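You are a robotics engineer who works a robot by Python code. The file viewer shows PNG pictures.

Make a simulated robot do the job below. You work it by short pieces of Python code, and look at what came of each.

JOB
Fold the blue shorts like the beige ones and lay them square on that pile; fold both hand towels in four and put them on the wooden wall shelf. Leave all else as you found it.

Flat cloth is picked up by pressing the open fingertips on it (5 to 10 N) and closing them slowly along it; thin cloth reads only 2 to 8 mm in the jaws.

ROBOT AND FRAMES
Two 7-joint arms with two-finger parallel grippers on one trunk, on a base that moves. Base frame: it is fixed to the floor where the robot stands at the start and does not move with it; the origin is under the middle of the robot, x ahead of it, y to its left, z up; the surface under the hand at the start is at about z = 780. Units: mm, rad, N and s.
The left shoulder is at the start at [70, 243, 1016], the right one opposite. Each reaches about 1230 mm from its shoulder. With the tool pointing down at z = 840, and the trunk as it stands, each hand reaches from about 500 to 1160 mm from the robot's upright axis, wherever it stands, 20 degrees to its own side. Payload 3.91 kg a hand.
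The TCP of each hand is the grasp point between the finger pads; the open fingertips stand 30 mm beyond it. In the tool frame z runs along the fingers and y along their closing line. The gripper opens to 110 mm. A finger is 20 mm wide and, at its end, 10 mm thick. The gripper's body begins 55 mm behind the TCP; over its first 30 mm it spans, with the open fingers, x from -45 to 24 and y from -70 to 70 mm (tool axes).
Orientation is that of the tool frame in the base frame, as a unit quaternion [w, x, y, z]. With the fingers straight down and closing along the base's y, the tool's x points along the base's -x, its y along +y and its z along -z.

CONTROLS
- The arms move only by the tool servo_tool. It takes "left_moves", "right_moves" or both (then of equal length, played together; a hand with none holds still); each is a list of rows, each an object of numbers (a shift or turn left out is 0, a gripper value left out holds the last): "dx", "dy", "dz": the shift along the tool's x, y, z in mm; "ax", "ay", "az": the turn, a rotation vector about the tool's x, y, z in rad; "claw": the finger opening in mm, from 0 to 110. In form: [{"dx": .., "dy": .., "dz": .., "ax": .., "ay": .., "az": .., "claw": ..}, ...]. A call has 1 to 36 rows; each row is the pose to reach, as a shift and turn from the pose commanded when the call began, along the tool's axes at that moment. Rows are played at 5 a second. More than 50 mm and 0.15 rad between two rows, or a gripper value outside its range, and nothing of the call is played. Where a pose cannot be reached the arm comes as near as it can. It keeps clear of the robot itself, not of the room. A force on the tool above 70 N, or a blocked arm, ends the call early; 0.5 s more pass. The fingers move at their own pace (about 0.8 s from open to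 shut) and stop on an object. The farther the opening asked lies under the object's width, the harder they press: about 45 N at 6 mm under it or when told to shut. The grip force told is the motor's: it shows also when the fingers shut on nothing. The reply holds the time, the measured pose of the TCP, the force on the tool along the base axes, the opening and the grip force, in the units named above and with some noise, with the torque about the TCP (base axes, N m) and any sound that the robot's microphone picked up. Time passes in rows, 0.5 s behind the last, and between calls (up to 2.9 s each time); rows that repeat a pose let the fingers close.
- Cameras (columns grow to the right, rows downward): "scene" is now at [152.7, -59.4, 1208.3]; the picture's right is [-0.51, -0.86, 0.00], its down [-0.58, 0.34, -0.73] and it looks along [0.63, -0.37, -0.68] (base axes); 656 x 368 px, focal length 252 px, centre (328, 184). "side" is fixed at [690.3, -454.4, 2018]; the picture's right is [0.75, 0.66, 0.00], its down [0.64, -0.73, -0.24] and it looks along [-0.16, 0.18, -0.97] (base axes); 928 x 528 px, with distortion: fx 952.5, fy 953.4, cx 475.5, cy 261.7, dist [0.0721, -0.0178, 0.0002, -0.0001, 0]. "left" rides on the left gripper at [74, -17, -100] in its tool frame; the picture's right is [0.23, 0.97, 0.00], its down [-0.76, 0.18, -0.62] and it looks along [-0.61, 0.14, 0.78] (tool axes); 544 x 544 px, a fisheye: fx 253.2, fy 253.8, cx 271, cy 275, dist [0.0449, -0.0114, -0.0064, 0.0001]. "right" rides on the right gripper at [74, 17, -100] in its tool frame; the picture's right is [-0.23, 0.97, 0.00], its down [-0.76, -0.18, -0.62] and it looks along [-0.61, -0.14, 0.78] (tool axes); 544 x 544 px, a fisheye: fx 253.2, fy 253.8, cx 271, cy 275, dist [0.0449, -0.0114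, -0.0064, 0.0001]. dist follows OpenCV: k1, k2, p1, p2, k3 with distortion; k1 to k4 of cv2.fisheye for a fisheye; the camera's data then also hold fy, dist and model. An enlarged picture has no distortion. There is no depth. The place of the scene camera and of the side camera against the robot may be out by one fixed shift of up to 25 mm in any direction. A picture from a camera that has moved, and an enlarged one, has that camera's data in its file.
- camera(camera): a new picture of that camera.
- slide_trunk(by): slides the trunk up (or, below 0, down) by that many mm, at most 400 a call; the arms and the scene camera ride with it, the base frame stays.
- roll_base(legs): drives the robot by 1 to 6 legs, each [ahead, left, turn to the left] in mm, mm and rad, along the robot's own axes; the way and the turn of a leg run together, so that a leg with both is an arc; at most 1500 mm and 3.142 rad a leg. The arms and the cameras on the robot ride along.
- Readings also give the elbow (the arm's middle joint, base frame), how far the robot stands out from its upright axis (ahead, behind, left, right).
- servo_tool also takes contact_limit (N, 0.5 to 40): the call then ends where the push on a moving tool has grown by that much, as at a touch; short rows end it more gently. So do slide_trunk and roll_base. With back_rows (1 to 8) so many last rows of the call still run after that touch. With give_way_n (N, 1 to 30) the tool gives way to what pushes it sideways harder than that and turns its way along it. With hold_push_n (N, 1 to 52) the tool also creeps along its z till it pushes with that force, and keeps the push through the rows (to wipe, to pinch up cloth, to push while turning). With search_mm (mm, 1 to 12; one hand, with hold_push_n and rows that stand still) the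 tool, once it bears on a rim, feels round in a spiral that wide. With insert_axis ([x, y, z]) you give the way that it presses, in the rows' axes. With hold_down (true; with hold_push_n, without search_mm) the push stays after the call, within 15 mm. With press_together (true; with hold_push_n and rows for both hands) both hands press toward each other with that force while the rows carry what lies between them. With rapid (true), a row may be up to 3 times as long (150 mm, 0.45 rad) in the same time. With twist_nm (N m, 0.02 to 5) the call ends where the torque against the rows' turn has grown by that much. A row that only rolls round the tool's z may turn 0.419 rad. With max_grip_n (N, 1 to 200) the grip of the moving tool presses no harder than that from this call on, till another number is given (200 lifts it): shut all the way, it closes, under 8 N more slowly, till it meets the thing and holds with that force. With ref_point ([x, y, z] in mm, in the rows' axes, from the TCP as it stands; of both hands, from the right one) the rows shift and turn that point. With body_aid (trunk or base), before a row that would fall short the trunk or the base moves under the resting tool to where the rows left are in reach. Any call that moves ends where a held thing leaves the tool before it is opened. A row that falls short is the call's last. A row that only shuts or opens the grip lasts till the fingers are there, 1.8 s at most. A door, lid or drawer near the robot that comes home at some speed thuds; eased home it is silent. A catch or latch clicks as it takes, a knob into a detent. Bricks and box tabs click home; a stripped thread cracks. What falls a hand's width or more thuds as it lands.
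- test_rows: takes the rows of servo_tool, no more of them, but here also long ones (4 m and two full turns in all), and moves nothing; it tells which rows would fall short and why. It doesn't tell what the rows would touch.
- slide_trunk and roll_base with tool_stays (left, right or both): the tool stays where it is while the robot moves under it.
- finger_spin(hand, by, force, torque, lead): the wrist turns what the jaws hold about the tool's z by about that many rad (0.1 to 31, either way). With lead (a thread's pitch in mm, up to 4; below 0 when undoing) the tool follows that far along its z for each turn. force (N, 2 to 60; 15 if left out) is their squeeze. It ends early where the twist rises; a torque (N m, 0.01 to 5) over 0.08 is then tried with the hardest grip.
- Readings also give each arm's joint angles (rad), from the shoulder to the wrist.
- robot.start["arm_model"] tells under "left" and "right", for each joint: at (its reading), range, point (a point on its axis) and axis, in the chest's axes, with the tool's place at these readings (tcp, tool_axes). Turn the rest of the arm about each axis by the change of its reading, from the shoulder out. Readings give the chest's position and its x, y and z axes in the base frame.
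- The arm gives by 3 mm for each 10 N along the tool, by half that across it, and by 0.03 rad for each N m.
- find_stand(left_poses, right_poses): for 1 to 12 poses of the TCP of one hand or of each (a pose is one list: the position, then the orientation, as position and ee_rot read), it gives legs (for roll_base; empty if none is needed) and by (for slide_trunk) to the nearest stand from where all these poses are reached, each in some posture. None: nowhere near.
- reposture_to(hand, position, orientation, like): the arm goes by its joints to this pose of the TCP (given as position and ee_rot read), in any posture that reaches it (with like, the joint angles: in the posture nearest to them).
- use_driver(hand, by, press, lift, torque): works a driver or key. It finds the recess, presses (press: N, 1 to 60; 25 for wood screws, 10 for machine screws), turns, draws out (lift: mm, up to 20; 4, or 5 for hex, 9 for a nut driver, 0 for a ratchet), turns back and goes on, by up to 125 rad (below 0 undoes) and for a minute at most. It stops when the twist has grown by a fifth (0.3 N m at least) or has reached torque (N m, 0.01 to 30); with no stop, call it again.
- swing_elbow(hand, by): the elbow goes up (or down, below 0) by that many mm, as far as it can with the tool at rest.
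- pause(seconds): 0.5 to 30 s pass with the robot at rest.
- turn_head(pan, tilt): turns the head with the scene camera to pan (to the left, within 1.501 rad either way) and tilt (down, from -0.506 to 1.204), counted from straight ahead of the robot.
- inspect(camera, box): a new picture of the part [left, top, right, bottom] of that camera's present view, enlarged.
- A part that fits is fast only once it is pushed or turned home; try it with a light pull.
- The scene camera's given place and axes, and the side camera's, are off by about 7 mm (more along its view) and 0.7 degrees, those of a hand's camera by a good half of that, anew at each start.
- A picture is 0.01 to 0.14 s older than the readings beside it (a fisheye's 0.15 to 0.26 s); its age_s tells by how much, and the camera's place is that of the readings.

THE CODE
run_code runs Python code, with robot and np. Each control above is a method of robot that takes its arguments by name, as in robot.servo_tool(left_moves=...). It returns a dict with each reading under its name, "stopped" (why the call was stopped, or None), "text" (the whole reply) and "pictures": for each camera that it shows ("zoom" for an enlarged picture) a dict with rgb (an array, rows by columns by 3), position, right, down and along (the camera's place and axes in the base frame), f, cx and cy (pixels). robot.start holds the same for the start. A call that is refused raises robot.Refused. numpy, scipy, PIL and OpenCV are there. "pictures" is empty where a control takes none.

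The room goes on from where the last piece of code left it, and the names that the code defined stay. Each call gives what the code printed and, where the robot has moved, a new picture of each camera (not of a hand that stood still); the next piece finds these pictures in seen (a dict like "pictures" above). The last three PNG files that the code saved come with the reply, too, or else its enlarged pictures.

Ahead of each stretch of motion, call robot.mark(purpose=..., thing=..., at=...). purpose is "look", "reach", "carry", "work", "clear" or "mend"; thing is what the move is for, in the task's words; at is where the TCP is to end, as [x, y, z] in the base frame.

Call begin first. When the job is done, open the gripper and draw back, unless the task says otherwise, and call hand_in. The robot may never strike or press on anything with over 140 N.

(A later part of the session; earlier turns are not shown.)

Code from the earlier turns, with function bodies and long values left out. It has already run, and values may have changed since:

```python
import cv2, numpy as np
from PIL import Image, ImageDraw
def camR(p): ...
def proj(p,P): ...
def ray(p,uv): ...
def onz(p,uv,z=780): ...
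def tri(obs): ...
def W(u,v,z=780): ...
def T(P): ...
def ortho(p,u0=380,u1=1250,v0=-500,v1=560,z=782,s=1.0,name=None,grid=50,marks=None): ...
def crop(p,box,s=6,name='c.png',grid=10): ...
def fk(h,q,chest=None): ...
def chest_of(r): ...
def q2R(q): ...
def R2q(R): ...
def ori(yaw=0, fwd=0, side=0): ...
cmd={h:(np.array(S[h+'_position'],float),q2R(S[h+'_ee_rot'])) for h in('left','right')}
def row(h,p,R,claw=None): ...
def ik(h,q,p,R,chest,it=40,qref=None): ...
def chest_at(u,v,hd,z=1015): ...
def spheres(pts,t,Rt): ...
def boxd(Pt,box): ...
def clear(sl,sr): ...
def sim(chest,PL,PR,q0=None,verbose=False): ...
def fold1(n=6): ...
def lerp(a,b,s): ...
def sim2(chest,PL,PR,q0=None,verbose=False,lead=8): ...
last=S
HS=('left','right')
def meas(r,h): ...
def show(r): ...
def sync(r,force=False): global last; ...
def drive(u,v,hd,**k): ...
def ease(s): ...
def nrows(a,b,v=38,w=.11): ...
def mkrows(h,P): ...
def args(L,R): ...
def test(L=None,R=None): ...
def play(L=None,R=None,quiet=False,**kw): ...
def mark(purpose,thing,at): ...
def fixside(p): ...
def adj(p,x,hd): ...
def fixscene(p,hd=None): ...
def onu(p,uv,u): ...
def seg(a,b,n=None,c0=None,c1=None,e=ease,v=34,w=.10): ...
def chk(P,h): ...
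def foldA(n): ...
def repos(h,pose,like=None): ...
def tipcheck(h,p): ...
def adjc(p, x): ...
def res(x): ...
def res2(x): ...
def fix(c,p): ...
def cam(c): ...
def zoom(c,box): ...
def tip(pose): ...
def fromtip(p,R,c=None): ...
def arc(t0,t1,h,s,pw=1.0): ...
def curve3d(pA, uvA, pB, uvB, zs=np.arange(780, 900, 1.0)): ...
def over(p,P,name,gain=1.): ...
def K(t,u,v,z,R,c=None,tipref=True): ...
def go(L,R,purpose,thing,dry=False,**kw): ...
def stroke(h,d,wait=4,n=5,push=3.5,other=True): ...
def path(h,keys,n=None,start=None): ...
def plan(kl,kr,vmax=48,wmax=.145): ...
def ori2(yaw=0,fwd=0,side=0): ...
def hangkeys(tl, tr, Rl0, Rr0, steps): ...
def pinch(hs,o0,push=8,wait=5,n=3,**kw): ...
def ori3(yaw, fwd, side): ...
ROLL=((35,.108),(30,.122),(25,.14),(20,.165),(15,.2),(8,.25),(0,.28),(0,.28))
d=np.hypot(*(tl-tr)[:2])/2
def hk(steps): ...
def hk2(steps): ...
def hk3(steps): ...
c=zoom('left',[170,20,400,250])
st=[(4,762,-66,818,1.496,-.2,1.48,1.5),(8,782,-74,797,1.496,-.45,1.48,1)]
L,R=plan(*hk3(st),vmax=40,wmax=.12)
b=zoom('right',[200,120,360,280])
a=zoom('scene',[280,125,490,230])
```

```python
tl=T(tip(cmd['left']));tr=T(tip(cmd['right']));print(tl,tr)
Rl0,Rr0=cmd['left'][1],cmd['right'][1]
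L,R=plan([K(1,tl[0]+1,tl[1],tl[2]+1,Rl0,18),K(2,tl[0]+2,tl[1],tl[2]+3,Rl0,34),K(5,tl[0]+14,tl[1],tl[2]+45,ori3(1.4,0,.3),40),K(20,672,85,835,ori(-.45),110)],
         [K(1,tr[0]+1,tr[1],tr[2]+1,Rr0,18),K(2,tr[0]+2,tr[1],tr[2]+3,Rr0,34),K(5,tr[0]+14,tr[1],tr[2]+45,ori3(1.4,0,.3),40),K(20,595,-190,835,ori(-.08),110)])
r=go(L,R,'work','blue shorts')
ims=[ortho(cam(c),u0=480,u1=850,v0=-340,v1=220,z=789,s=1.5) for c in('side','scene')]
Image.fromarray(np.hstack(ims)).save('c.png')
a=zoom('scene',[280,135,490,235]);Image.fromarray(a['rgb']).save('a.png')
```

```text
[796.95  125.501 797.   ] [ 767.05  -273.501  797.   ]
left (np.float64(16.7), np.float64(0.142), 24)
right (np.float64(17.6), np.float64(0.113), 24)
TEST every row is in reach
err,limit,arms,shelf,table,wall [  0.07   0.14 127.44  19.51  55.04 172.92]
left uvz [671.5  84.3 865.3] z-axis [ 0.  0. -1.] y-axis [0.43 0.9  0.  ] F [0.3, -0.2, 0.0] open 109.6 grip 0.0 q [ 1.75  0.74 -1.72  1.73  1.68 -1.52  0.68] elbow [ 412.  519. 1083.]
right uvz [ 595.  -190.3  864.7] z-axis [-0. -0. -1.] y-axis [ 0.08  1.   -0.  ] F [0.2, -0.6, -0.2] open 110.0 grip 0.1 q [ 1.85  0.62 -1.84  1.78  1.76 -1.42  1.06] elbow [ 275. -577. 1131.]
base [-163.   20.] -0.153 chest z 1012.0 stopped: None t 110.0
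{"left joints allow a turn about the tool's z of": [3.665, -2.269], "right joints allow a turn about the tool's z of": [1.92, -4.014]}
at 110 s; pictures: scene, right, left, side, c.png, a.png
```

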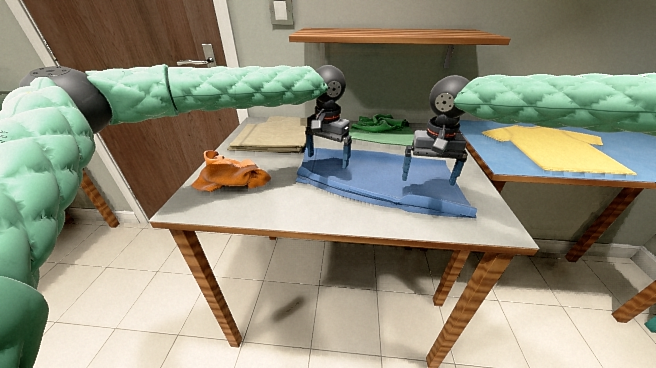

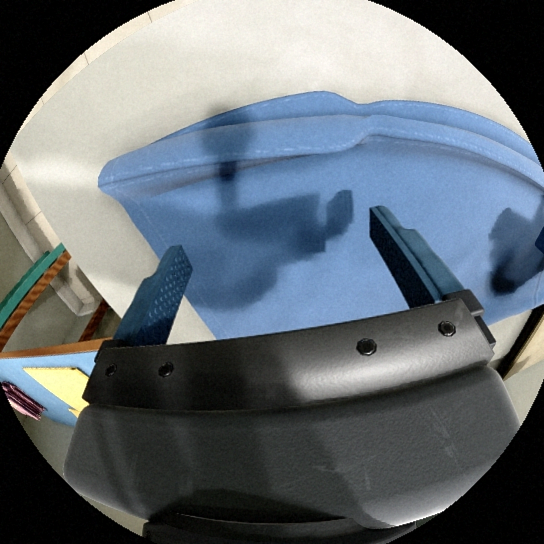

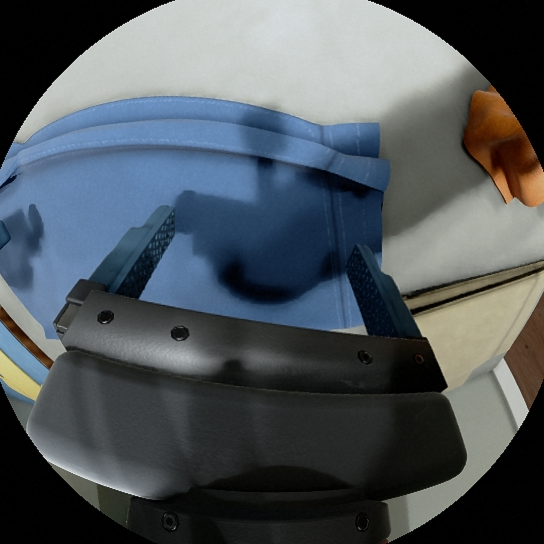

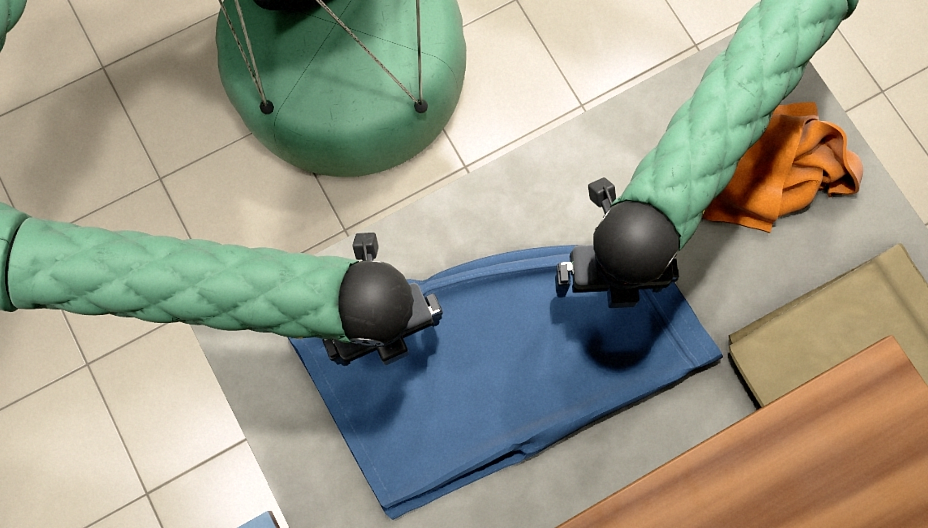

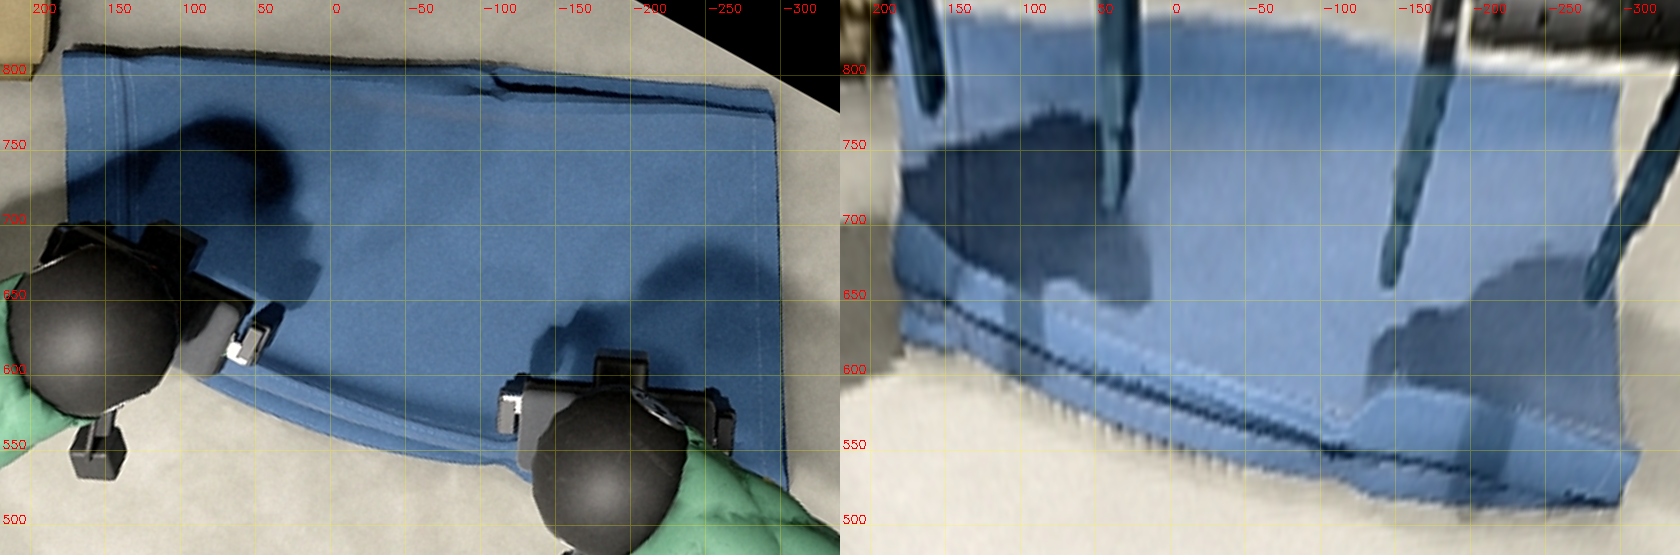

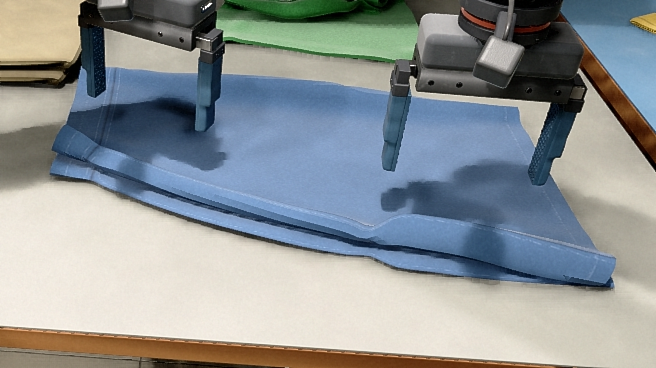

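```python
sync(last,True)
Ra,Rb=ori(-.45),ori(-.08)
L,R=plan([K(3,661,86,795,Ra,110),K(7,630,90,792.5,Ra,110),K(12,594,95,790,Ra,110),K(15,590,96,828,Ra,110)],
         [K(3,589,-191,795,Rb,110),K(7,558,-192,792.5,Rb,110),K(12,522,-194,790,Rb,110),K(15,518,-194,828,Rb,110)])
r=go(L,R,'work','blue shorts')
ims=[ortho(cam(c),u0=440,u1=850,v0=-340,v1=220,z=789,s=1.5) for c in('side','scene')]
Image.fromarray(np.hstack(ims)).save('c.png')
a=zoom('scene',[280,140,490,240]);Image.fromarray(a['rgb']).save('a.png')
```

```text
left (np.float64(19.6), np.float64(0.002), 15)
right (np.float64(19.0), np.float64(0.002), 15)
TEST every row is in reach
err,limit,arms,shelf,table,wall [  0.     0.5  126.76 167.9   63.17 383.7 ]
left uvz [590.   96.1 857.6] z-axis [-0.   -0.01 -1.  ] y-axis [ 0.44  0.9  -0.01] F [0.0, -0.1, 0.1] open 109.6 grip 0.1 q [ 1.76  0.82 -1.72  1.93  1.68 -1.5   0.79] elbow [ 387.  559. 1080.]
right uvz [ 518.  -194.5  857.4] z-axis [ 0. -0. -1.] y-axis [ 0.08  1.   -0.  ] F [-0.3, -0.3, -0.5] open 110.0 grip 0.1 q [ 1.88  0.7  -1.87  1.98  1.75 -1.39  1.16] elbow [ 242. -610. 1137.]
base [-163.   20.] -0.153 chest z 1011.2 stopped: None t 113.5
{"left joints allow a turn about the tool's z of": [3.665, -2.269], "right joints allow a turn about the tool's z of": [2.094, -4.014]}
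at 113 s; pictures: scene, right, left, side, c.png, a.png
```

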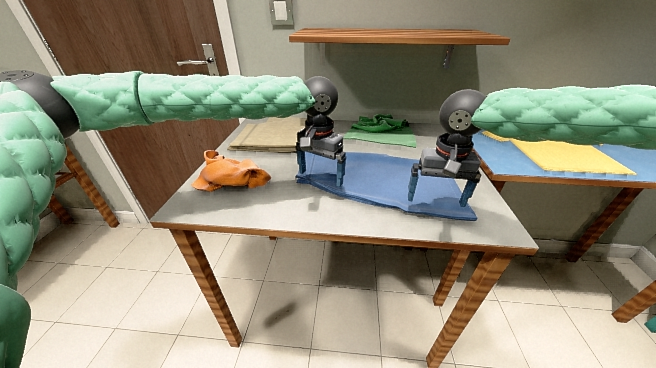

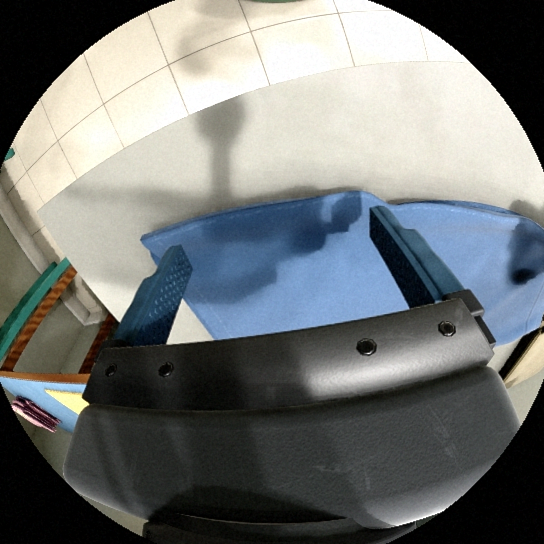

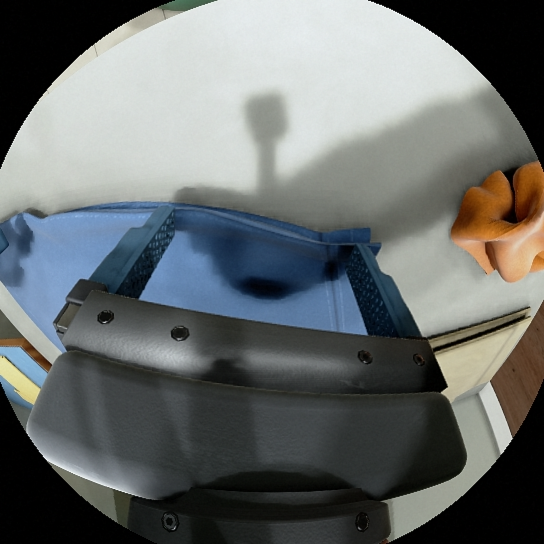

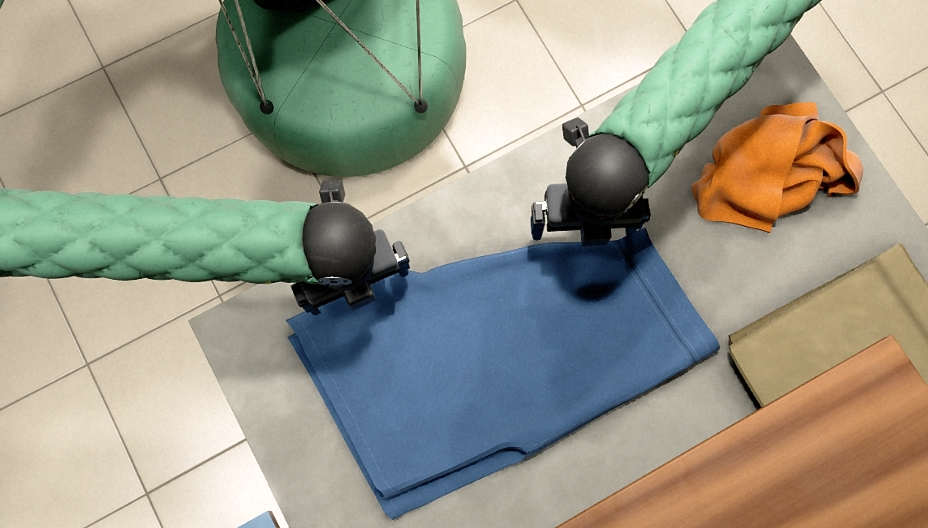

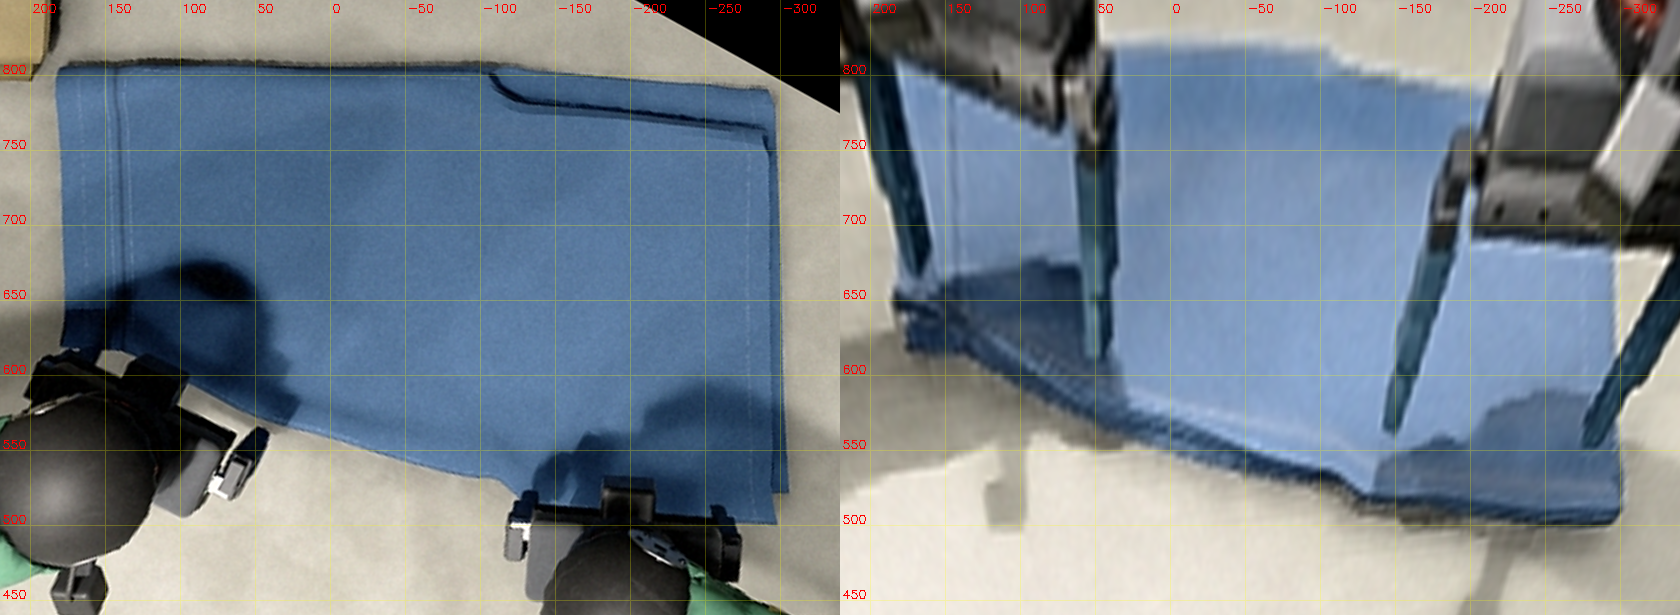

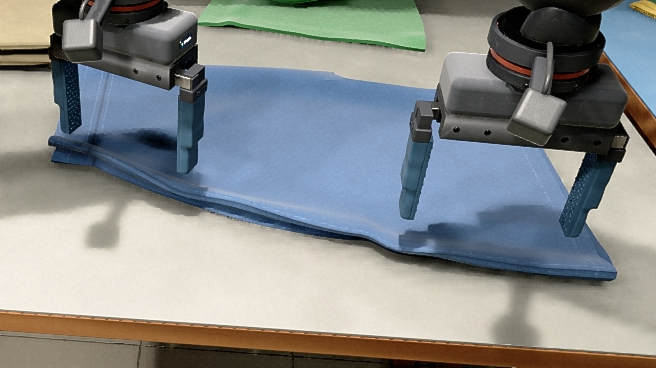

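```python
def orr(yaw,fwd,side): # yaw about the tool first, then the leans in table axes
    return ori(yaw,fwd,side)
def fold2poses(u,yaw,fwd,n=6,v0=166,v1=-335,s0=-.28,s1=.45):
    o=[]
    for s in np.linspace(0,1,n):
        a=np.pi*s;o.append(K(0,u,v0+(v1-v0)*(1-np.cos(a))/2,786+12*s+150*np.sin(a),orr(yaw,fwd,s0+(s1-s0)*s))[1:3])
    return o
def turnto(h,a,b,mid): return [a,mid,b]
res=[]
for name in('A','B'):
  for ub,vb,hd in((-163,20,-.153),(-100,-50,-.15),(-50,-80,0),(-50,-150,.15),(-50,-250,.3),(0,-200,.2),(-50,0,-.3),(0,-100,-.1),(-50,-350,.4),(0,-300,.5)):
    if name=='A':
        PL=[K(0,700,120,860,ori(-1.7))[1:3]]+fold2poses(778,-np.pi,0);PR=[K(0,560,-50,860,ori())[1:3]]+fold2poses(655,0,.35)
    else:
        PR=[K(0,700,-50,860,ori(1.5))[1:3]]+fold2poses(778,np.pi,0);PL=[K(0,600,130,860,ori())[1:3]]+fold2poses(655,0,.35)
    print(name,ub,vb,hd,sim2(chest_at(ub,vb,hd),PL,PR,last).round(2))
```

```text
A -163 20 -0.153 [ 86.37   0.09  16.36  21.86  48.79 225.52]
A -100 -50 -0.15 [  0.04   0.2   31.92  21.86  48.79 228.99]
A -50 -80 0 [  0.05   0.15  31.07  21.86  48.79 228.99]
A -50 -150 0.15 [  0.06   0.09   7.11  21.86  48.79 229.  ]
A -50 -250 0.3 [  0.05   0.09 -26.66  21.86  48.79 229.  ]
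A 0 -200 0.2 [  0.03   0.15   2.97  21.86  48.79 229.  ]
A -50 0 -0.3 [  0.05   0.14  58.65  21.86  48.79 228.99]
A 0 -100 -0.1 [  0.04   0.18  40.34  21.86  48.79 228.99]
A -50 -350 0.4 [  0.08   0.08 -57.52  21.86  48.79 229.  ]
A 0 -300 0.5 [  2.09   0.   -41.65  21.86  48.79 228.37]
B -163 20 -0.153 [  0.36   0.06 -41.17  21.87  48.79 229.  ]
B -100 -50 -0.15 [  0.26   0.05  -6.89  21.87  48.79 229.  ]
B -50 -80 0 [  0.01   0.26  19.78  21.87  48.79 229.  ]
B -50 -150 0.15 [  0.11   0.22  41.83  21.87  48.79 229.  ]
B -50 -250 0.3 [  0.01   0.24  59.13  21.87  48.79 229.  ]
B 0 -200 0.2 [  0.24   0.26  59.    21.87  48.79 229.  ]
B -50 0 -0.3 [  0.08   0.03 -15.87  21.87  48.79 229.  ]
B 0 -100 -0.1 [  0.04   0.15  31.18  21.87  48.79 229.  ]
B -50 -350 0.4 [  0.44   0.2   58.87  21.87  48.79 229.  ]
B 0 -300 0.5 [  0.04   0.14  59.13  21.87  48.79 229.  ]
at 113 s; pictures: none, as the robot has not moved
```

```python
mark('reach','blue shorts',W(656,-127,858))
r=drive(-50,-230,.3)
L,R=plan([K(10,630,168,835,ori(0,.2,-.05),60),K(22,654,166,822,ori(0,.35,-.1),40)],[K(11,735,10,850,ori(1.75),75),K(22,778,164,828,ori(np.pi,0,-.1),40)])
r=go(L,R,'reach','blue shorts')
ims=[ortho(cam(c),u0=590,u1=850,v0=60,v1=260,z=786,s=3,grid=20) for c in HS]
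Image.fromarray(np.hstack(ims)).save('c.png')
ortho(cam('side'),u0=420,u1=850,v0=-380,v1=220,z=787,s=2,name='o1.png');
```

```text
left uvz [595.  167.6 857.4] z-axis [-0.   -0.01 -1.  ] y-axis [-0.01  1.   -0.01] F [0.1, -0.1, -0.1] open 109.6 grip 0.1 q [ 1.76  0.82 -1.72  1.93  1.68 -1.5   0.79] elbow [ 208.  494. 1080.]
right uvz [ 657.5 -125.   857.1] z-axis [ 0.    0.01 -1.  ] y-axis [-0.36  0.93  0.  ] F [0.4, -0.1, -0.6] open 110.0 grip 0.0 q [ 1.88  0.7  -1.87  1.98  1.74 -1.39  1.16] elbow [ 592. -620. 1136.]
base [ -44. -228.] 0.309 chest z 1011.2 stopped: None t 115.8
left (np.float64(3.4), np.float64(0.023), 26)
right (np.float64(16.8), np.float64(0.143), 26)
TEST every row is in reach
err,limit,arms,shelf,table,wall [  0.     0.41  53.94  70.98  88.14 228.99]
left uvz [643.  169.4 850. ] z-axis [ 0.34 -0.1  -0.93] y-axis [ 0.01  1.   -0.1 ] F [0.3, -0.8, 0.1] open 39.8 grip 0.1 q [ 1.69  0.87 -1.67  1.97  1.44 -1.22  0.83] elbow [ 188.  508. 1053.]
right uvz [777.2 167.5 857.3] z-axis [-0.   -0.1  -0.99] y-axis [ 0.   -0.99  0.1 ] F [0.2, -0.4, -0.4] open 39.8 grip 0.0 q [ 1.7   0.1  -1.71  1.14  1.71 -1.6  -1.81] elbow [ 615. -296. 1080.]
base [ -44. -228.] 0.309 chest z 1012.0 stopped: None t 121.3
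{"left joints allow a turn about the tool's z of": [3.84, -2.094], "right joints allow a turn about the tool's z of": [4.887, -1.047]}
at 121 s; pictures: scene, right, left, side, c.png, o1.png
```

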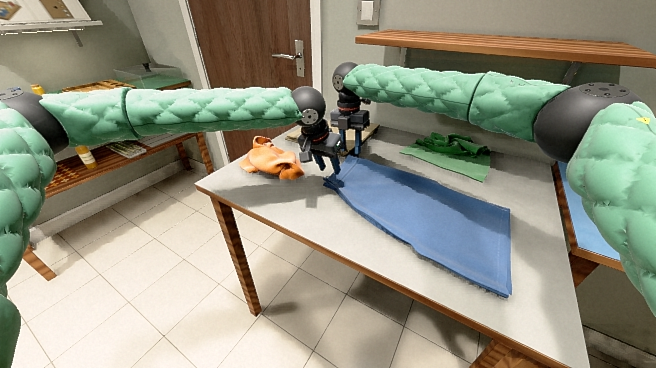

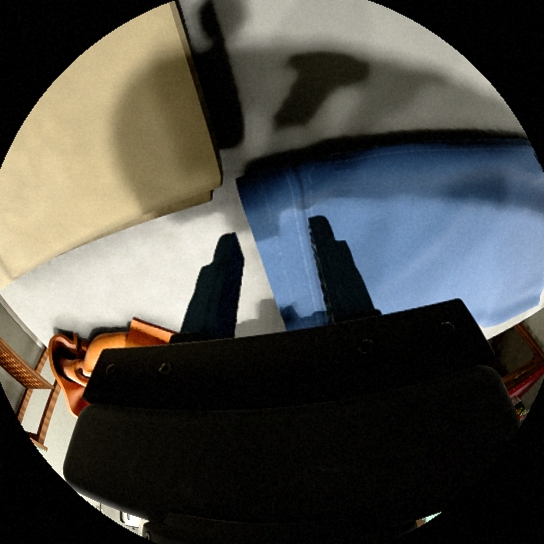

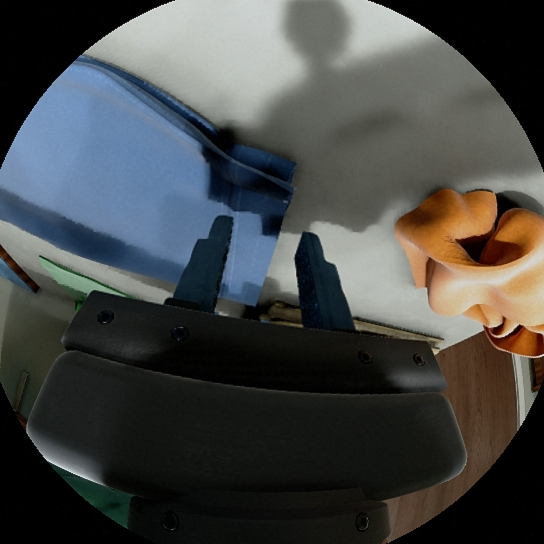

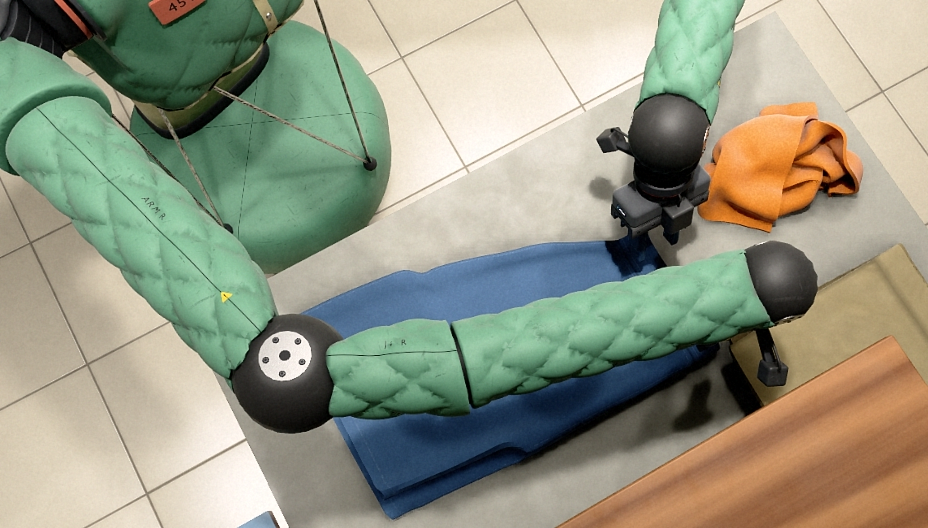

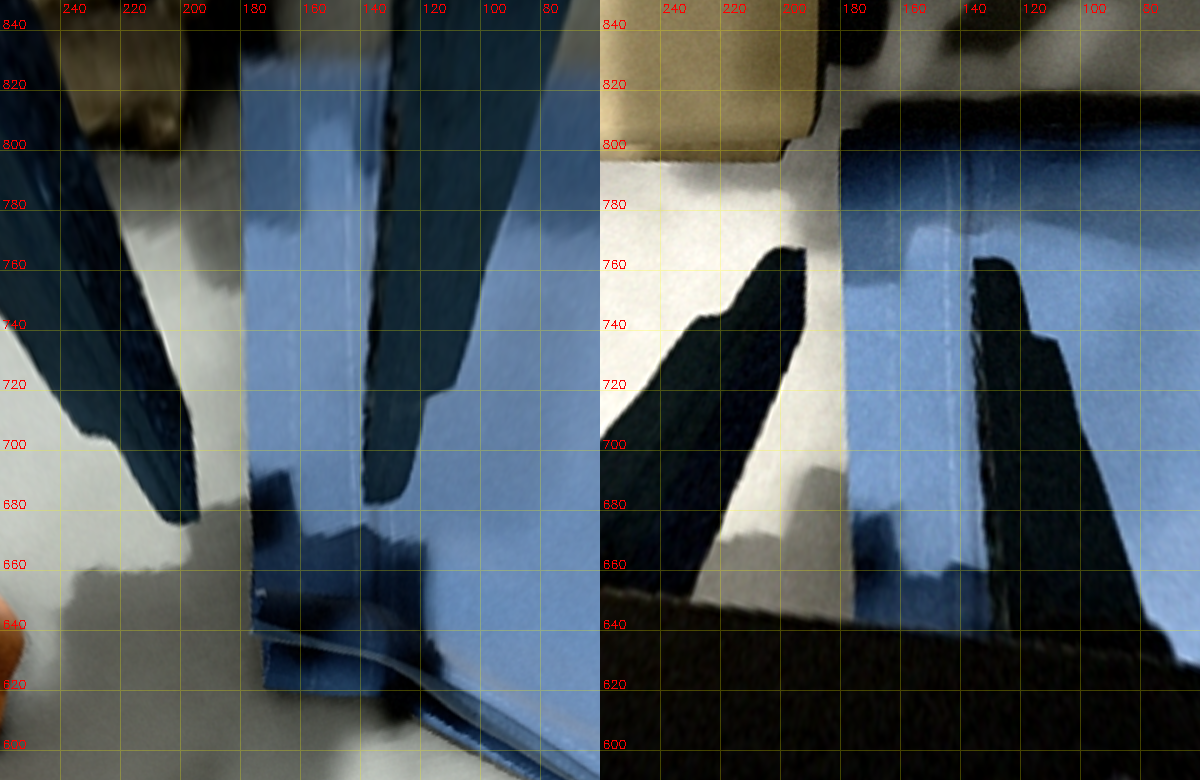

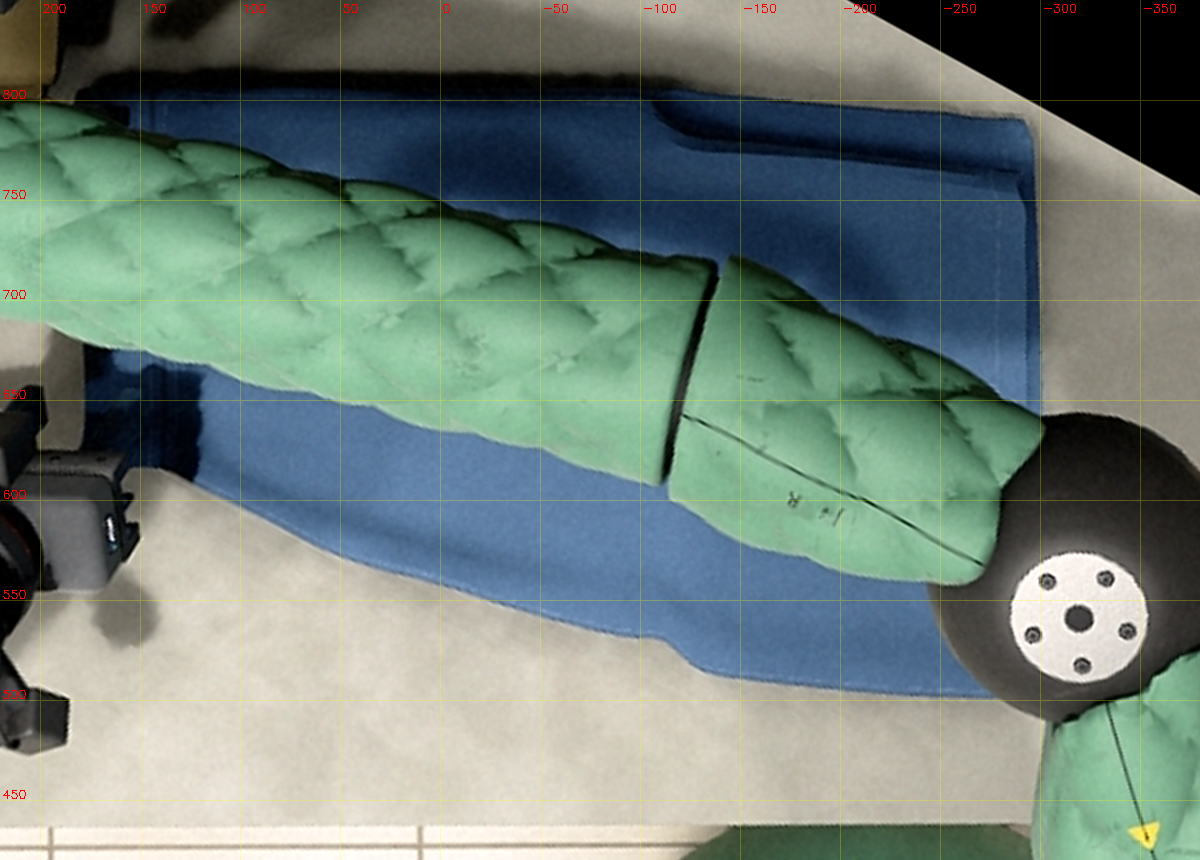

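```python
sync(last,True)
L,R=plan([K(4,667,161.5,791,ori(0,.35,-.1),40)],[K(4,776,164,788,ori(np.pi,0,-.1),40)])
r=go(L,R,'reach','blue shorts',quiet=True)
def rollpinch(spec,o0=40,push=8,wait=5,tab=ROLL):
    # spec: hand -> function of the roll angle giving the orientation
    P={}
    for h,f in spec.items():
        t0=tip(cmd[h]);P[h]=[(cmd[h][0],cmd[h][1],o0)]*wait+[fromtip(t0,f(a),c) for c,a in tab]
    return play(P.get('left'),P.get('right'),hold_push_n=push)
if r:
    r=rollpinch({'left':lambda a:ori(0,.35,-a),'right':lambda a:ori(np.pi,0,-a)})
    a=zoom('left',[195,150,345,300]);b=zoom('right',[195,150,345,300])
    Image.fromarray((255*(np.hstack([a['rgb'],b['rgb']])/255)**.65).astype(np.uint8)).save('a.png')
```

```text
left (np.float64(11.8), np.float64(0.003), 4)
right (np.float64(13.6), np.float64(0.001), 4)
TEST every row is in reach
err,limit,arms,shelf,table,wall [  0.     0.41  45.08  75.95  57.14 229.94]
left uvz [659.6 168.9 814.4] z-axis [ 0.35 -0.26 -0.9 ] y-axis [-0.01  0.96 -0.28] F [-0.1, 0.6, 8.7] open 9.8 grip 42.6 q [ 1.6   0.88 -1.64  1.9   1.52 -1.07  0.78] elbow [ 185.  511. 1021.]
right uvz [776.2 172.5 814. ] z-axis [ 0.   -0.28 -0.96] y-axis [-0.   -0.96  0.28] F [0.3, -1.2, 9.0] open 7.8 grip 13.2 q [ 1.67  0.01 -1.78  1.03  1.68 -1.72 -1.84] elbow [ 601. -249. 1060.]
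base [ -44. -228.] 0.309 chest z 1012.6 stopped: None t 125.7
{"left joints allow a turn about the tool's z of": [3.665, -2.094], "right joints allow a turn about the tool's z of": [4.887, -1.047]}
at 126 s; pictures: scene, right, left, side, a.png
```

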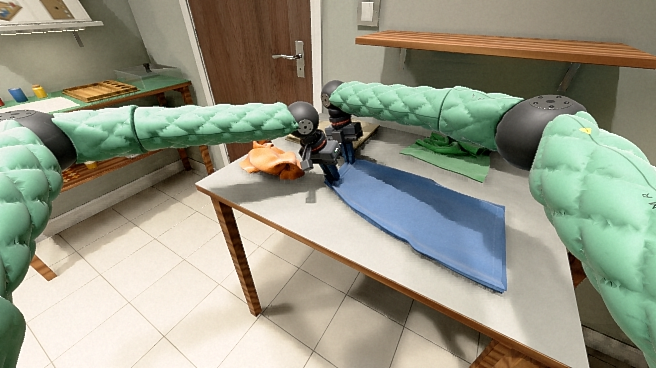

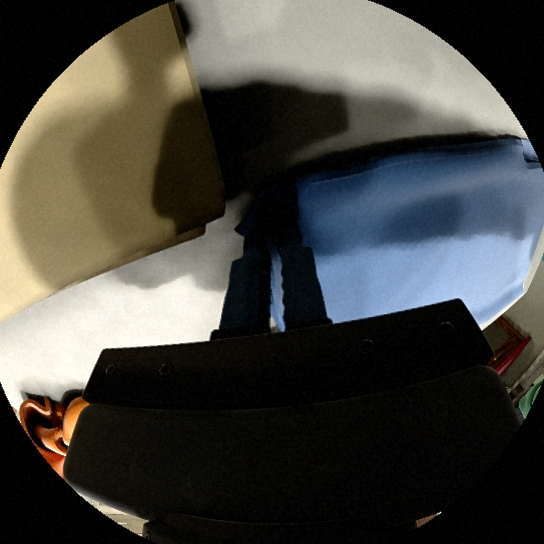

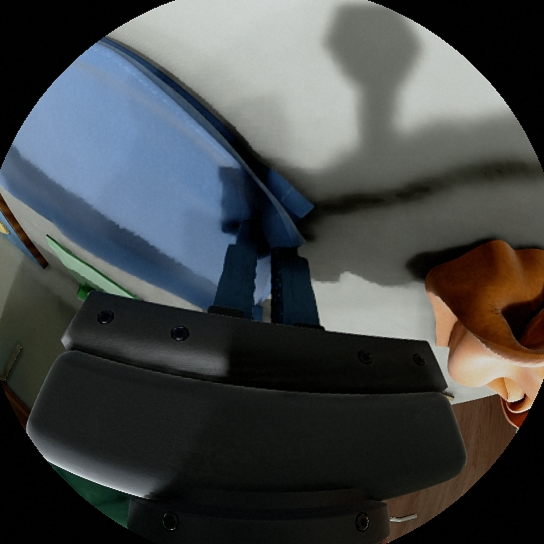

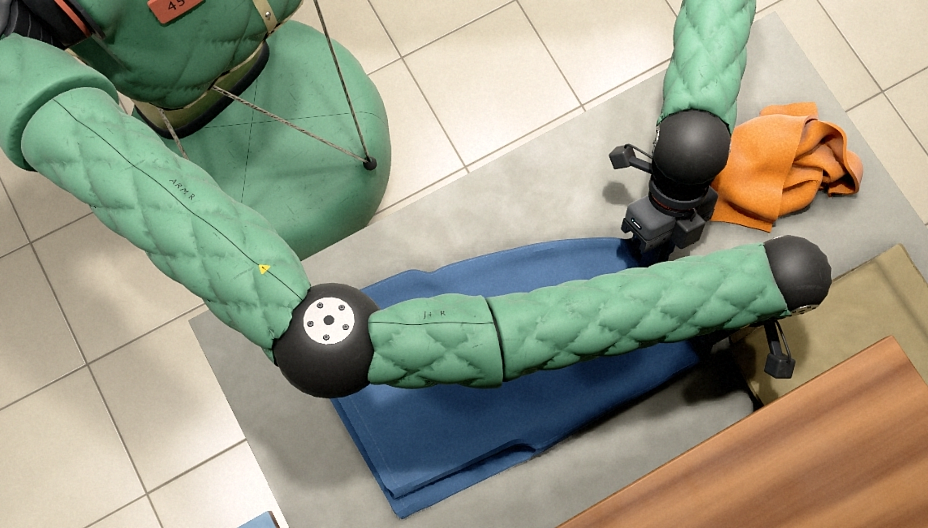

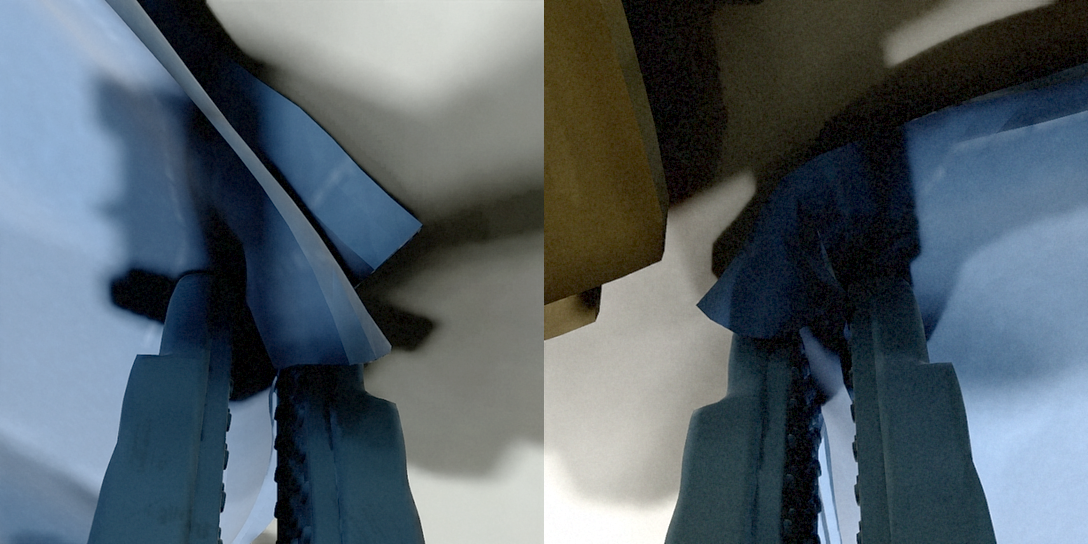

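```python
SD=cam('side');print('hem',T(onz(SD,[(402,518),(386,497),(345,425)],785)))
for h in HS: cmd[h]=(meas(last,h)[0]+cmd[h][1][:,2]*2.5,cmd[h][1])
tl=T(tip(meas(last,'left')));tr=T(tip(meas(last,'right')));print(tl,tr)
n=22;L=[];R=[]
for i in range(1,n+1):
    s=i/n;s=.6*s+.4*ease(s);sd=-.28+(.5+.28)*s
    L.append(fromtip(arc(tl,np.array([tl[0]-1,-298,810]),150,s),ori(0,.35,sd),0))
    R.append(fromtip(arc(tr,np.array([tr[0],-296,808]),150,s),ori(np.pi,0,sd),0))
r=go(L,R,'work','blue shorts')
ims=[ortho(cam(c),u0=450,u1=850,v0=-400,v1=20,z=792,s=2) for c in('side','scene')]
Image.fromarray(np.hstack(ims)).save('c.png')
```

```text
hem [[ 794.888 -280.479  785.   ]
 [ 762.823 -286.335  785.   ]
 [ 658.65  -291.266  785.   ]]
[669.944 161.193 787.307] [776.191 163.96  785.227]
left (np.float64(40.5), np.float64(0.042), 22)
right (np.float64(40.6), np.float64(0.042), 22)
TEST every row is in reach
err,limit,arms,shelf,table,wall [  0.01   0.24  42.38  11.53  60.52 230.81]
left uvz [ 660.6 -311.4  832.7] z-axis [ 0.34  0.45 -0.82] y-axis [-0.    0.88  0.48] F [0.4, -0.4, 0.1] open 9.8 grip 42.6 q [ 1.85 -0.15 -1.85  1.65  1.4  -1.68  1.37] elbow [ 473.   68. 1148.]
right uvz [ 776.1 -310.2  832.5] z-axis [ 0.    0.48 -0.88] y-axis [-0.   -0.88 -0.48] F [-0.4, 0.3, -0.2] open 2.7 grip 45.3 q [ 1.52  1.14 -1.52  1.89  1.8  -1.15 -2.14] elbow [ 487. -815. 1002.]
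base [ -44. -228.] 0.309 chest z 1012.0 stopped: None t 131.4
{"left joints allow a turn about the tool's z of": [4.363, -1.745], "right joints allow a turn about the tool's z of": [5.236, -0.873]}
at 132 s; pictures: scene, right, left, side, c.png
```

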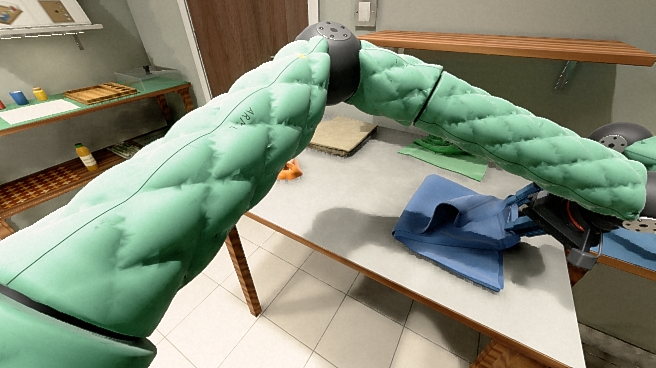

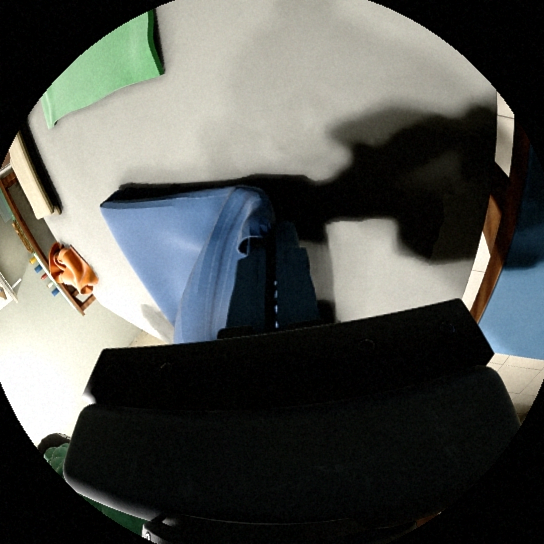

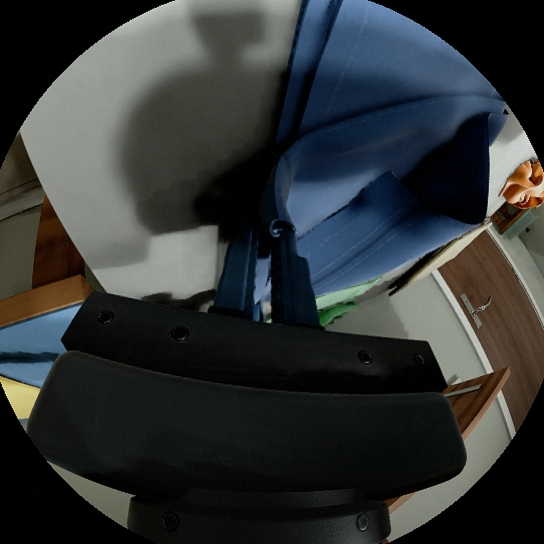

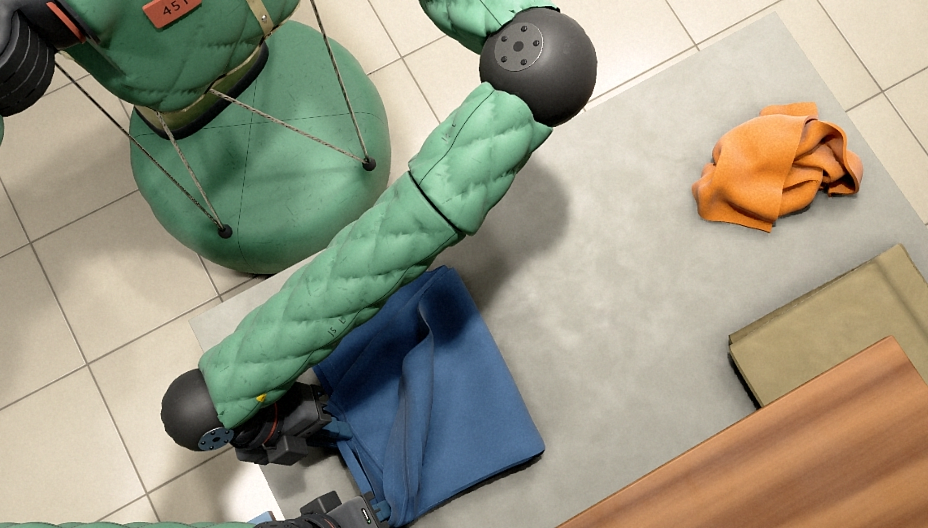

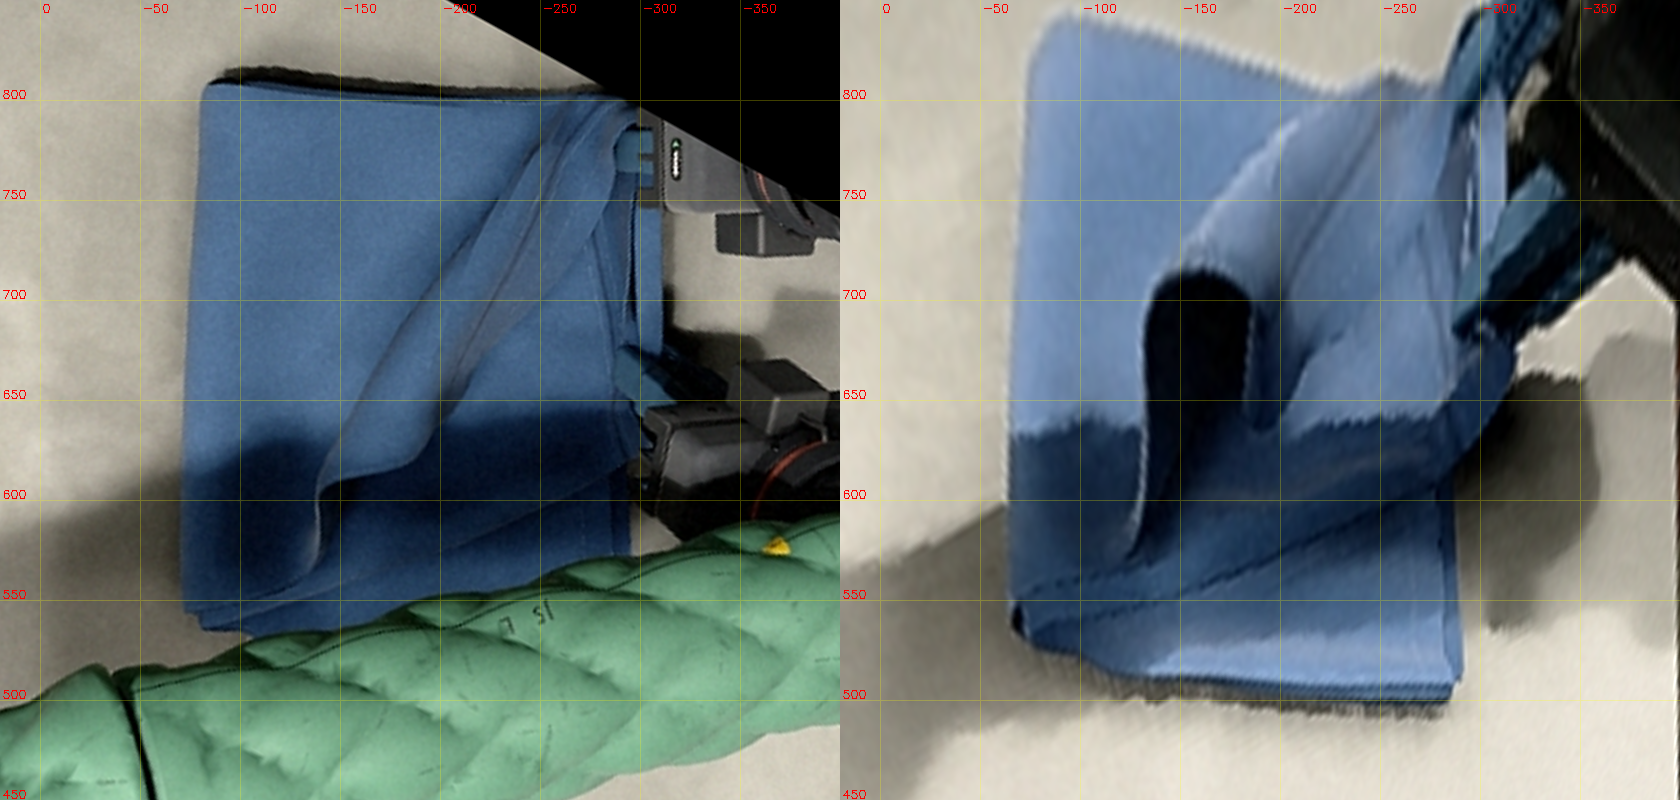

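```python
ZL=zoom('left',[270,70,520,320]);Image.fromarray((255*(ZL['rgb']/255)**.7).astype(np.uint8)).resize((900,900),Image.BICUBIC).save('a.png')
ZS=zoom('scene',[385,165,545,295]);Image.fromarray(ZS['rgb']).save('b.png')
ZD=zoom('side',[310,290,500,528]);Image.fromarray((255*(ZD['rgb']/255)**.7).astype(np.uint8)).save('c.png');print(ZD['rgb'].shape,ZS['rgb'].shape)
```

```text
(525, 928, 3) (368, 656, 3)
at 132 s; pictures: a.png, b.png, c.png
```

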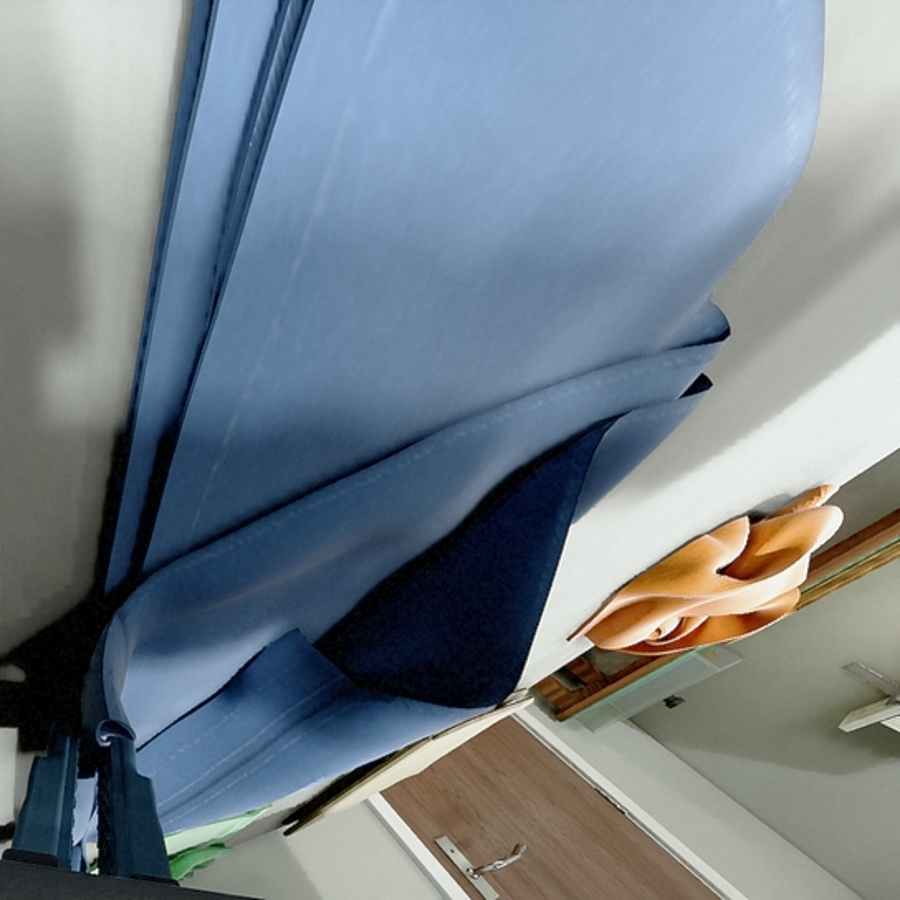

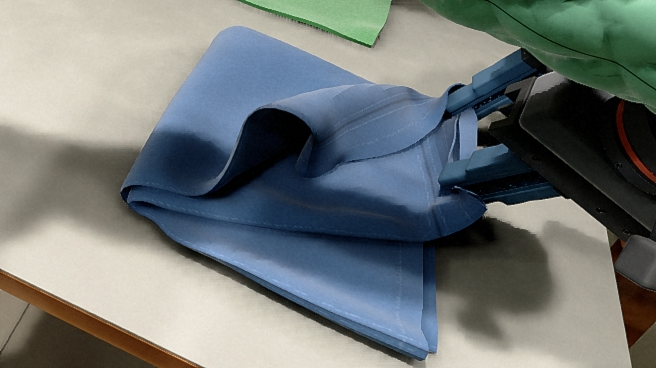

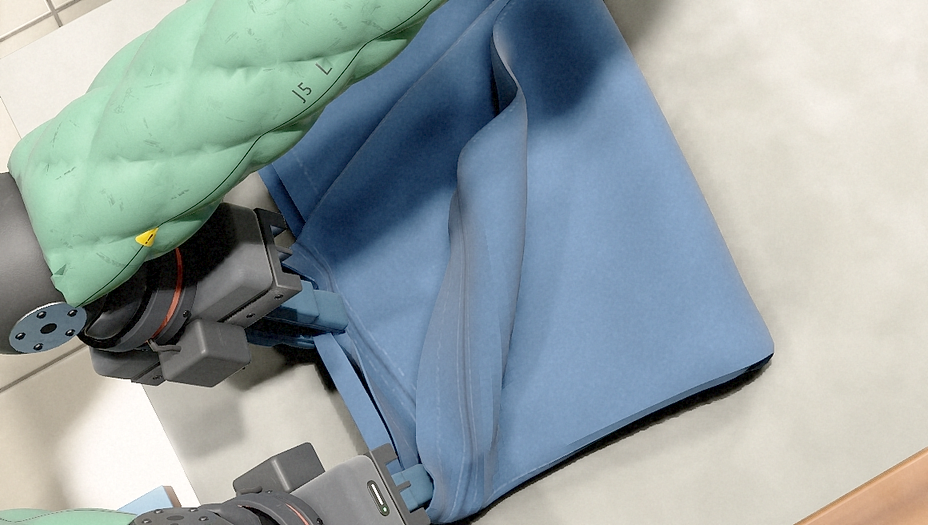

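```python
a=zoom('left',[205,150,345,310]);b=zoom('right',[170,150,330,340])
Image.fromarray((255*(a['rgb']/255)**.55).astype(np.uint8)).save('a.png');Image.fromarray((255*(b['rgb']/255)**.55).astype(np.uint8)).save('b.png')
```

```text
at 132 s; pictures: a.png, b.png
```

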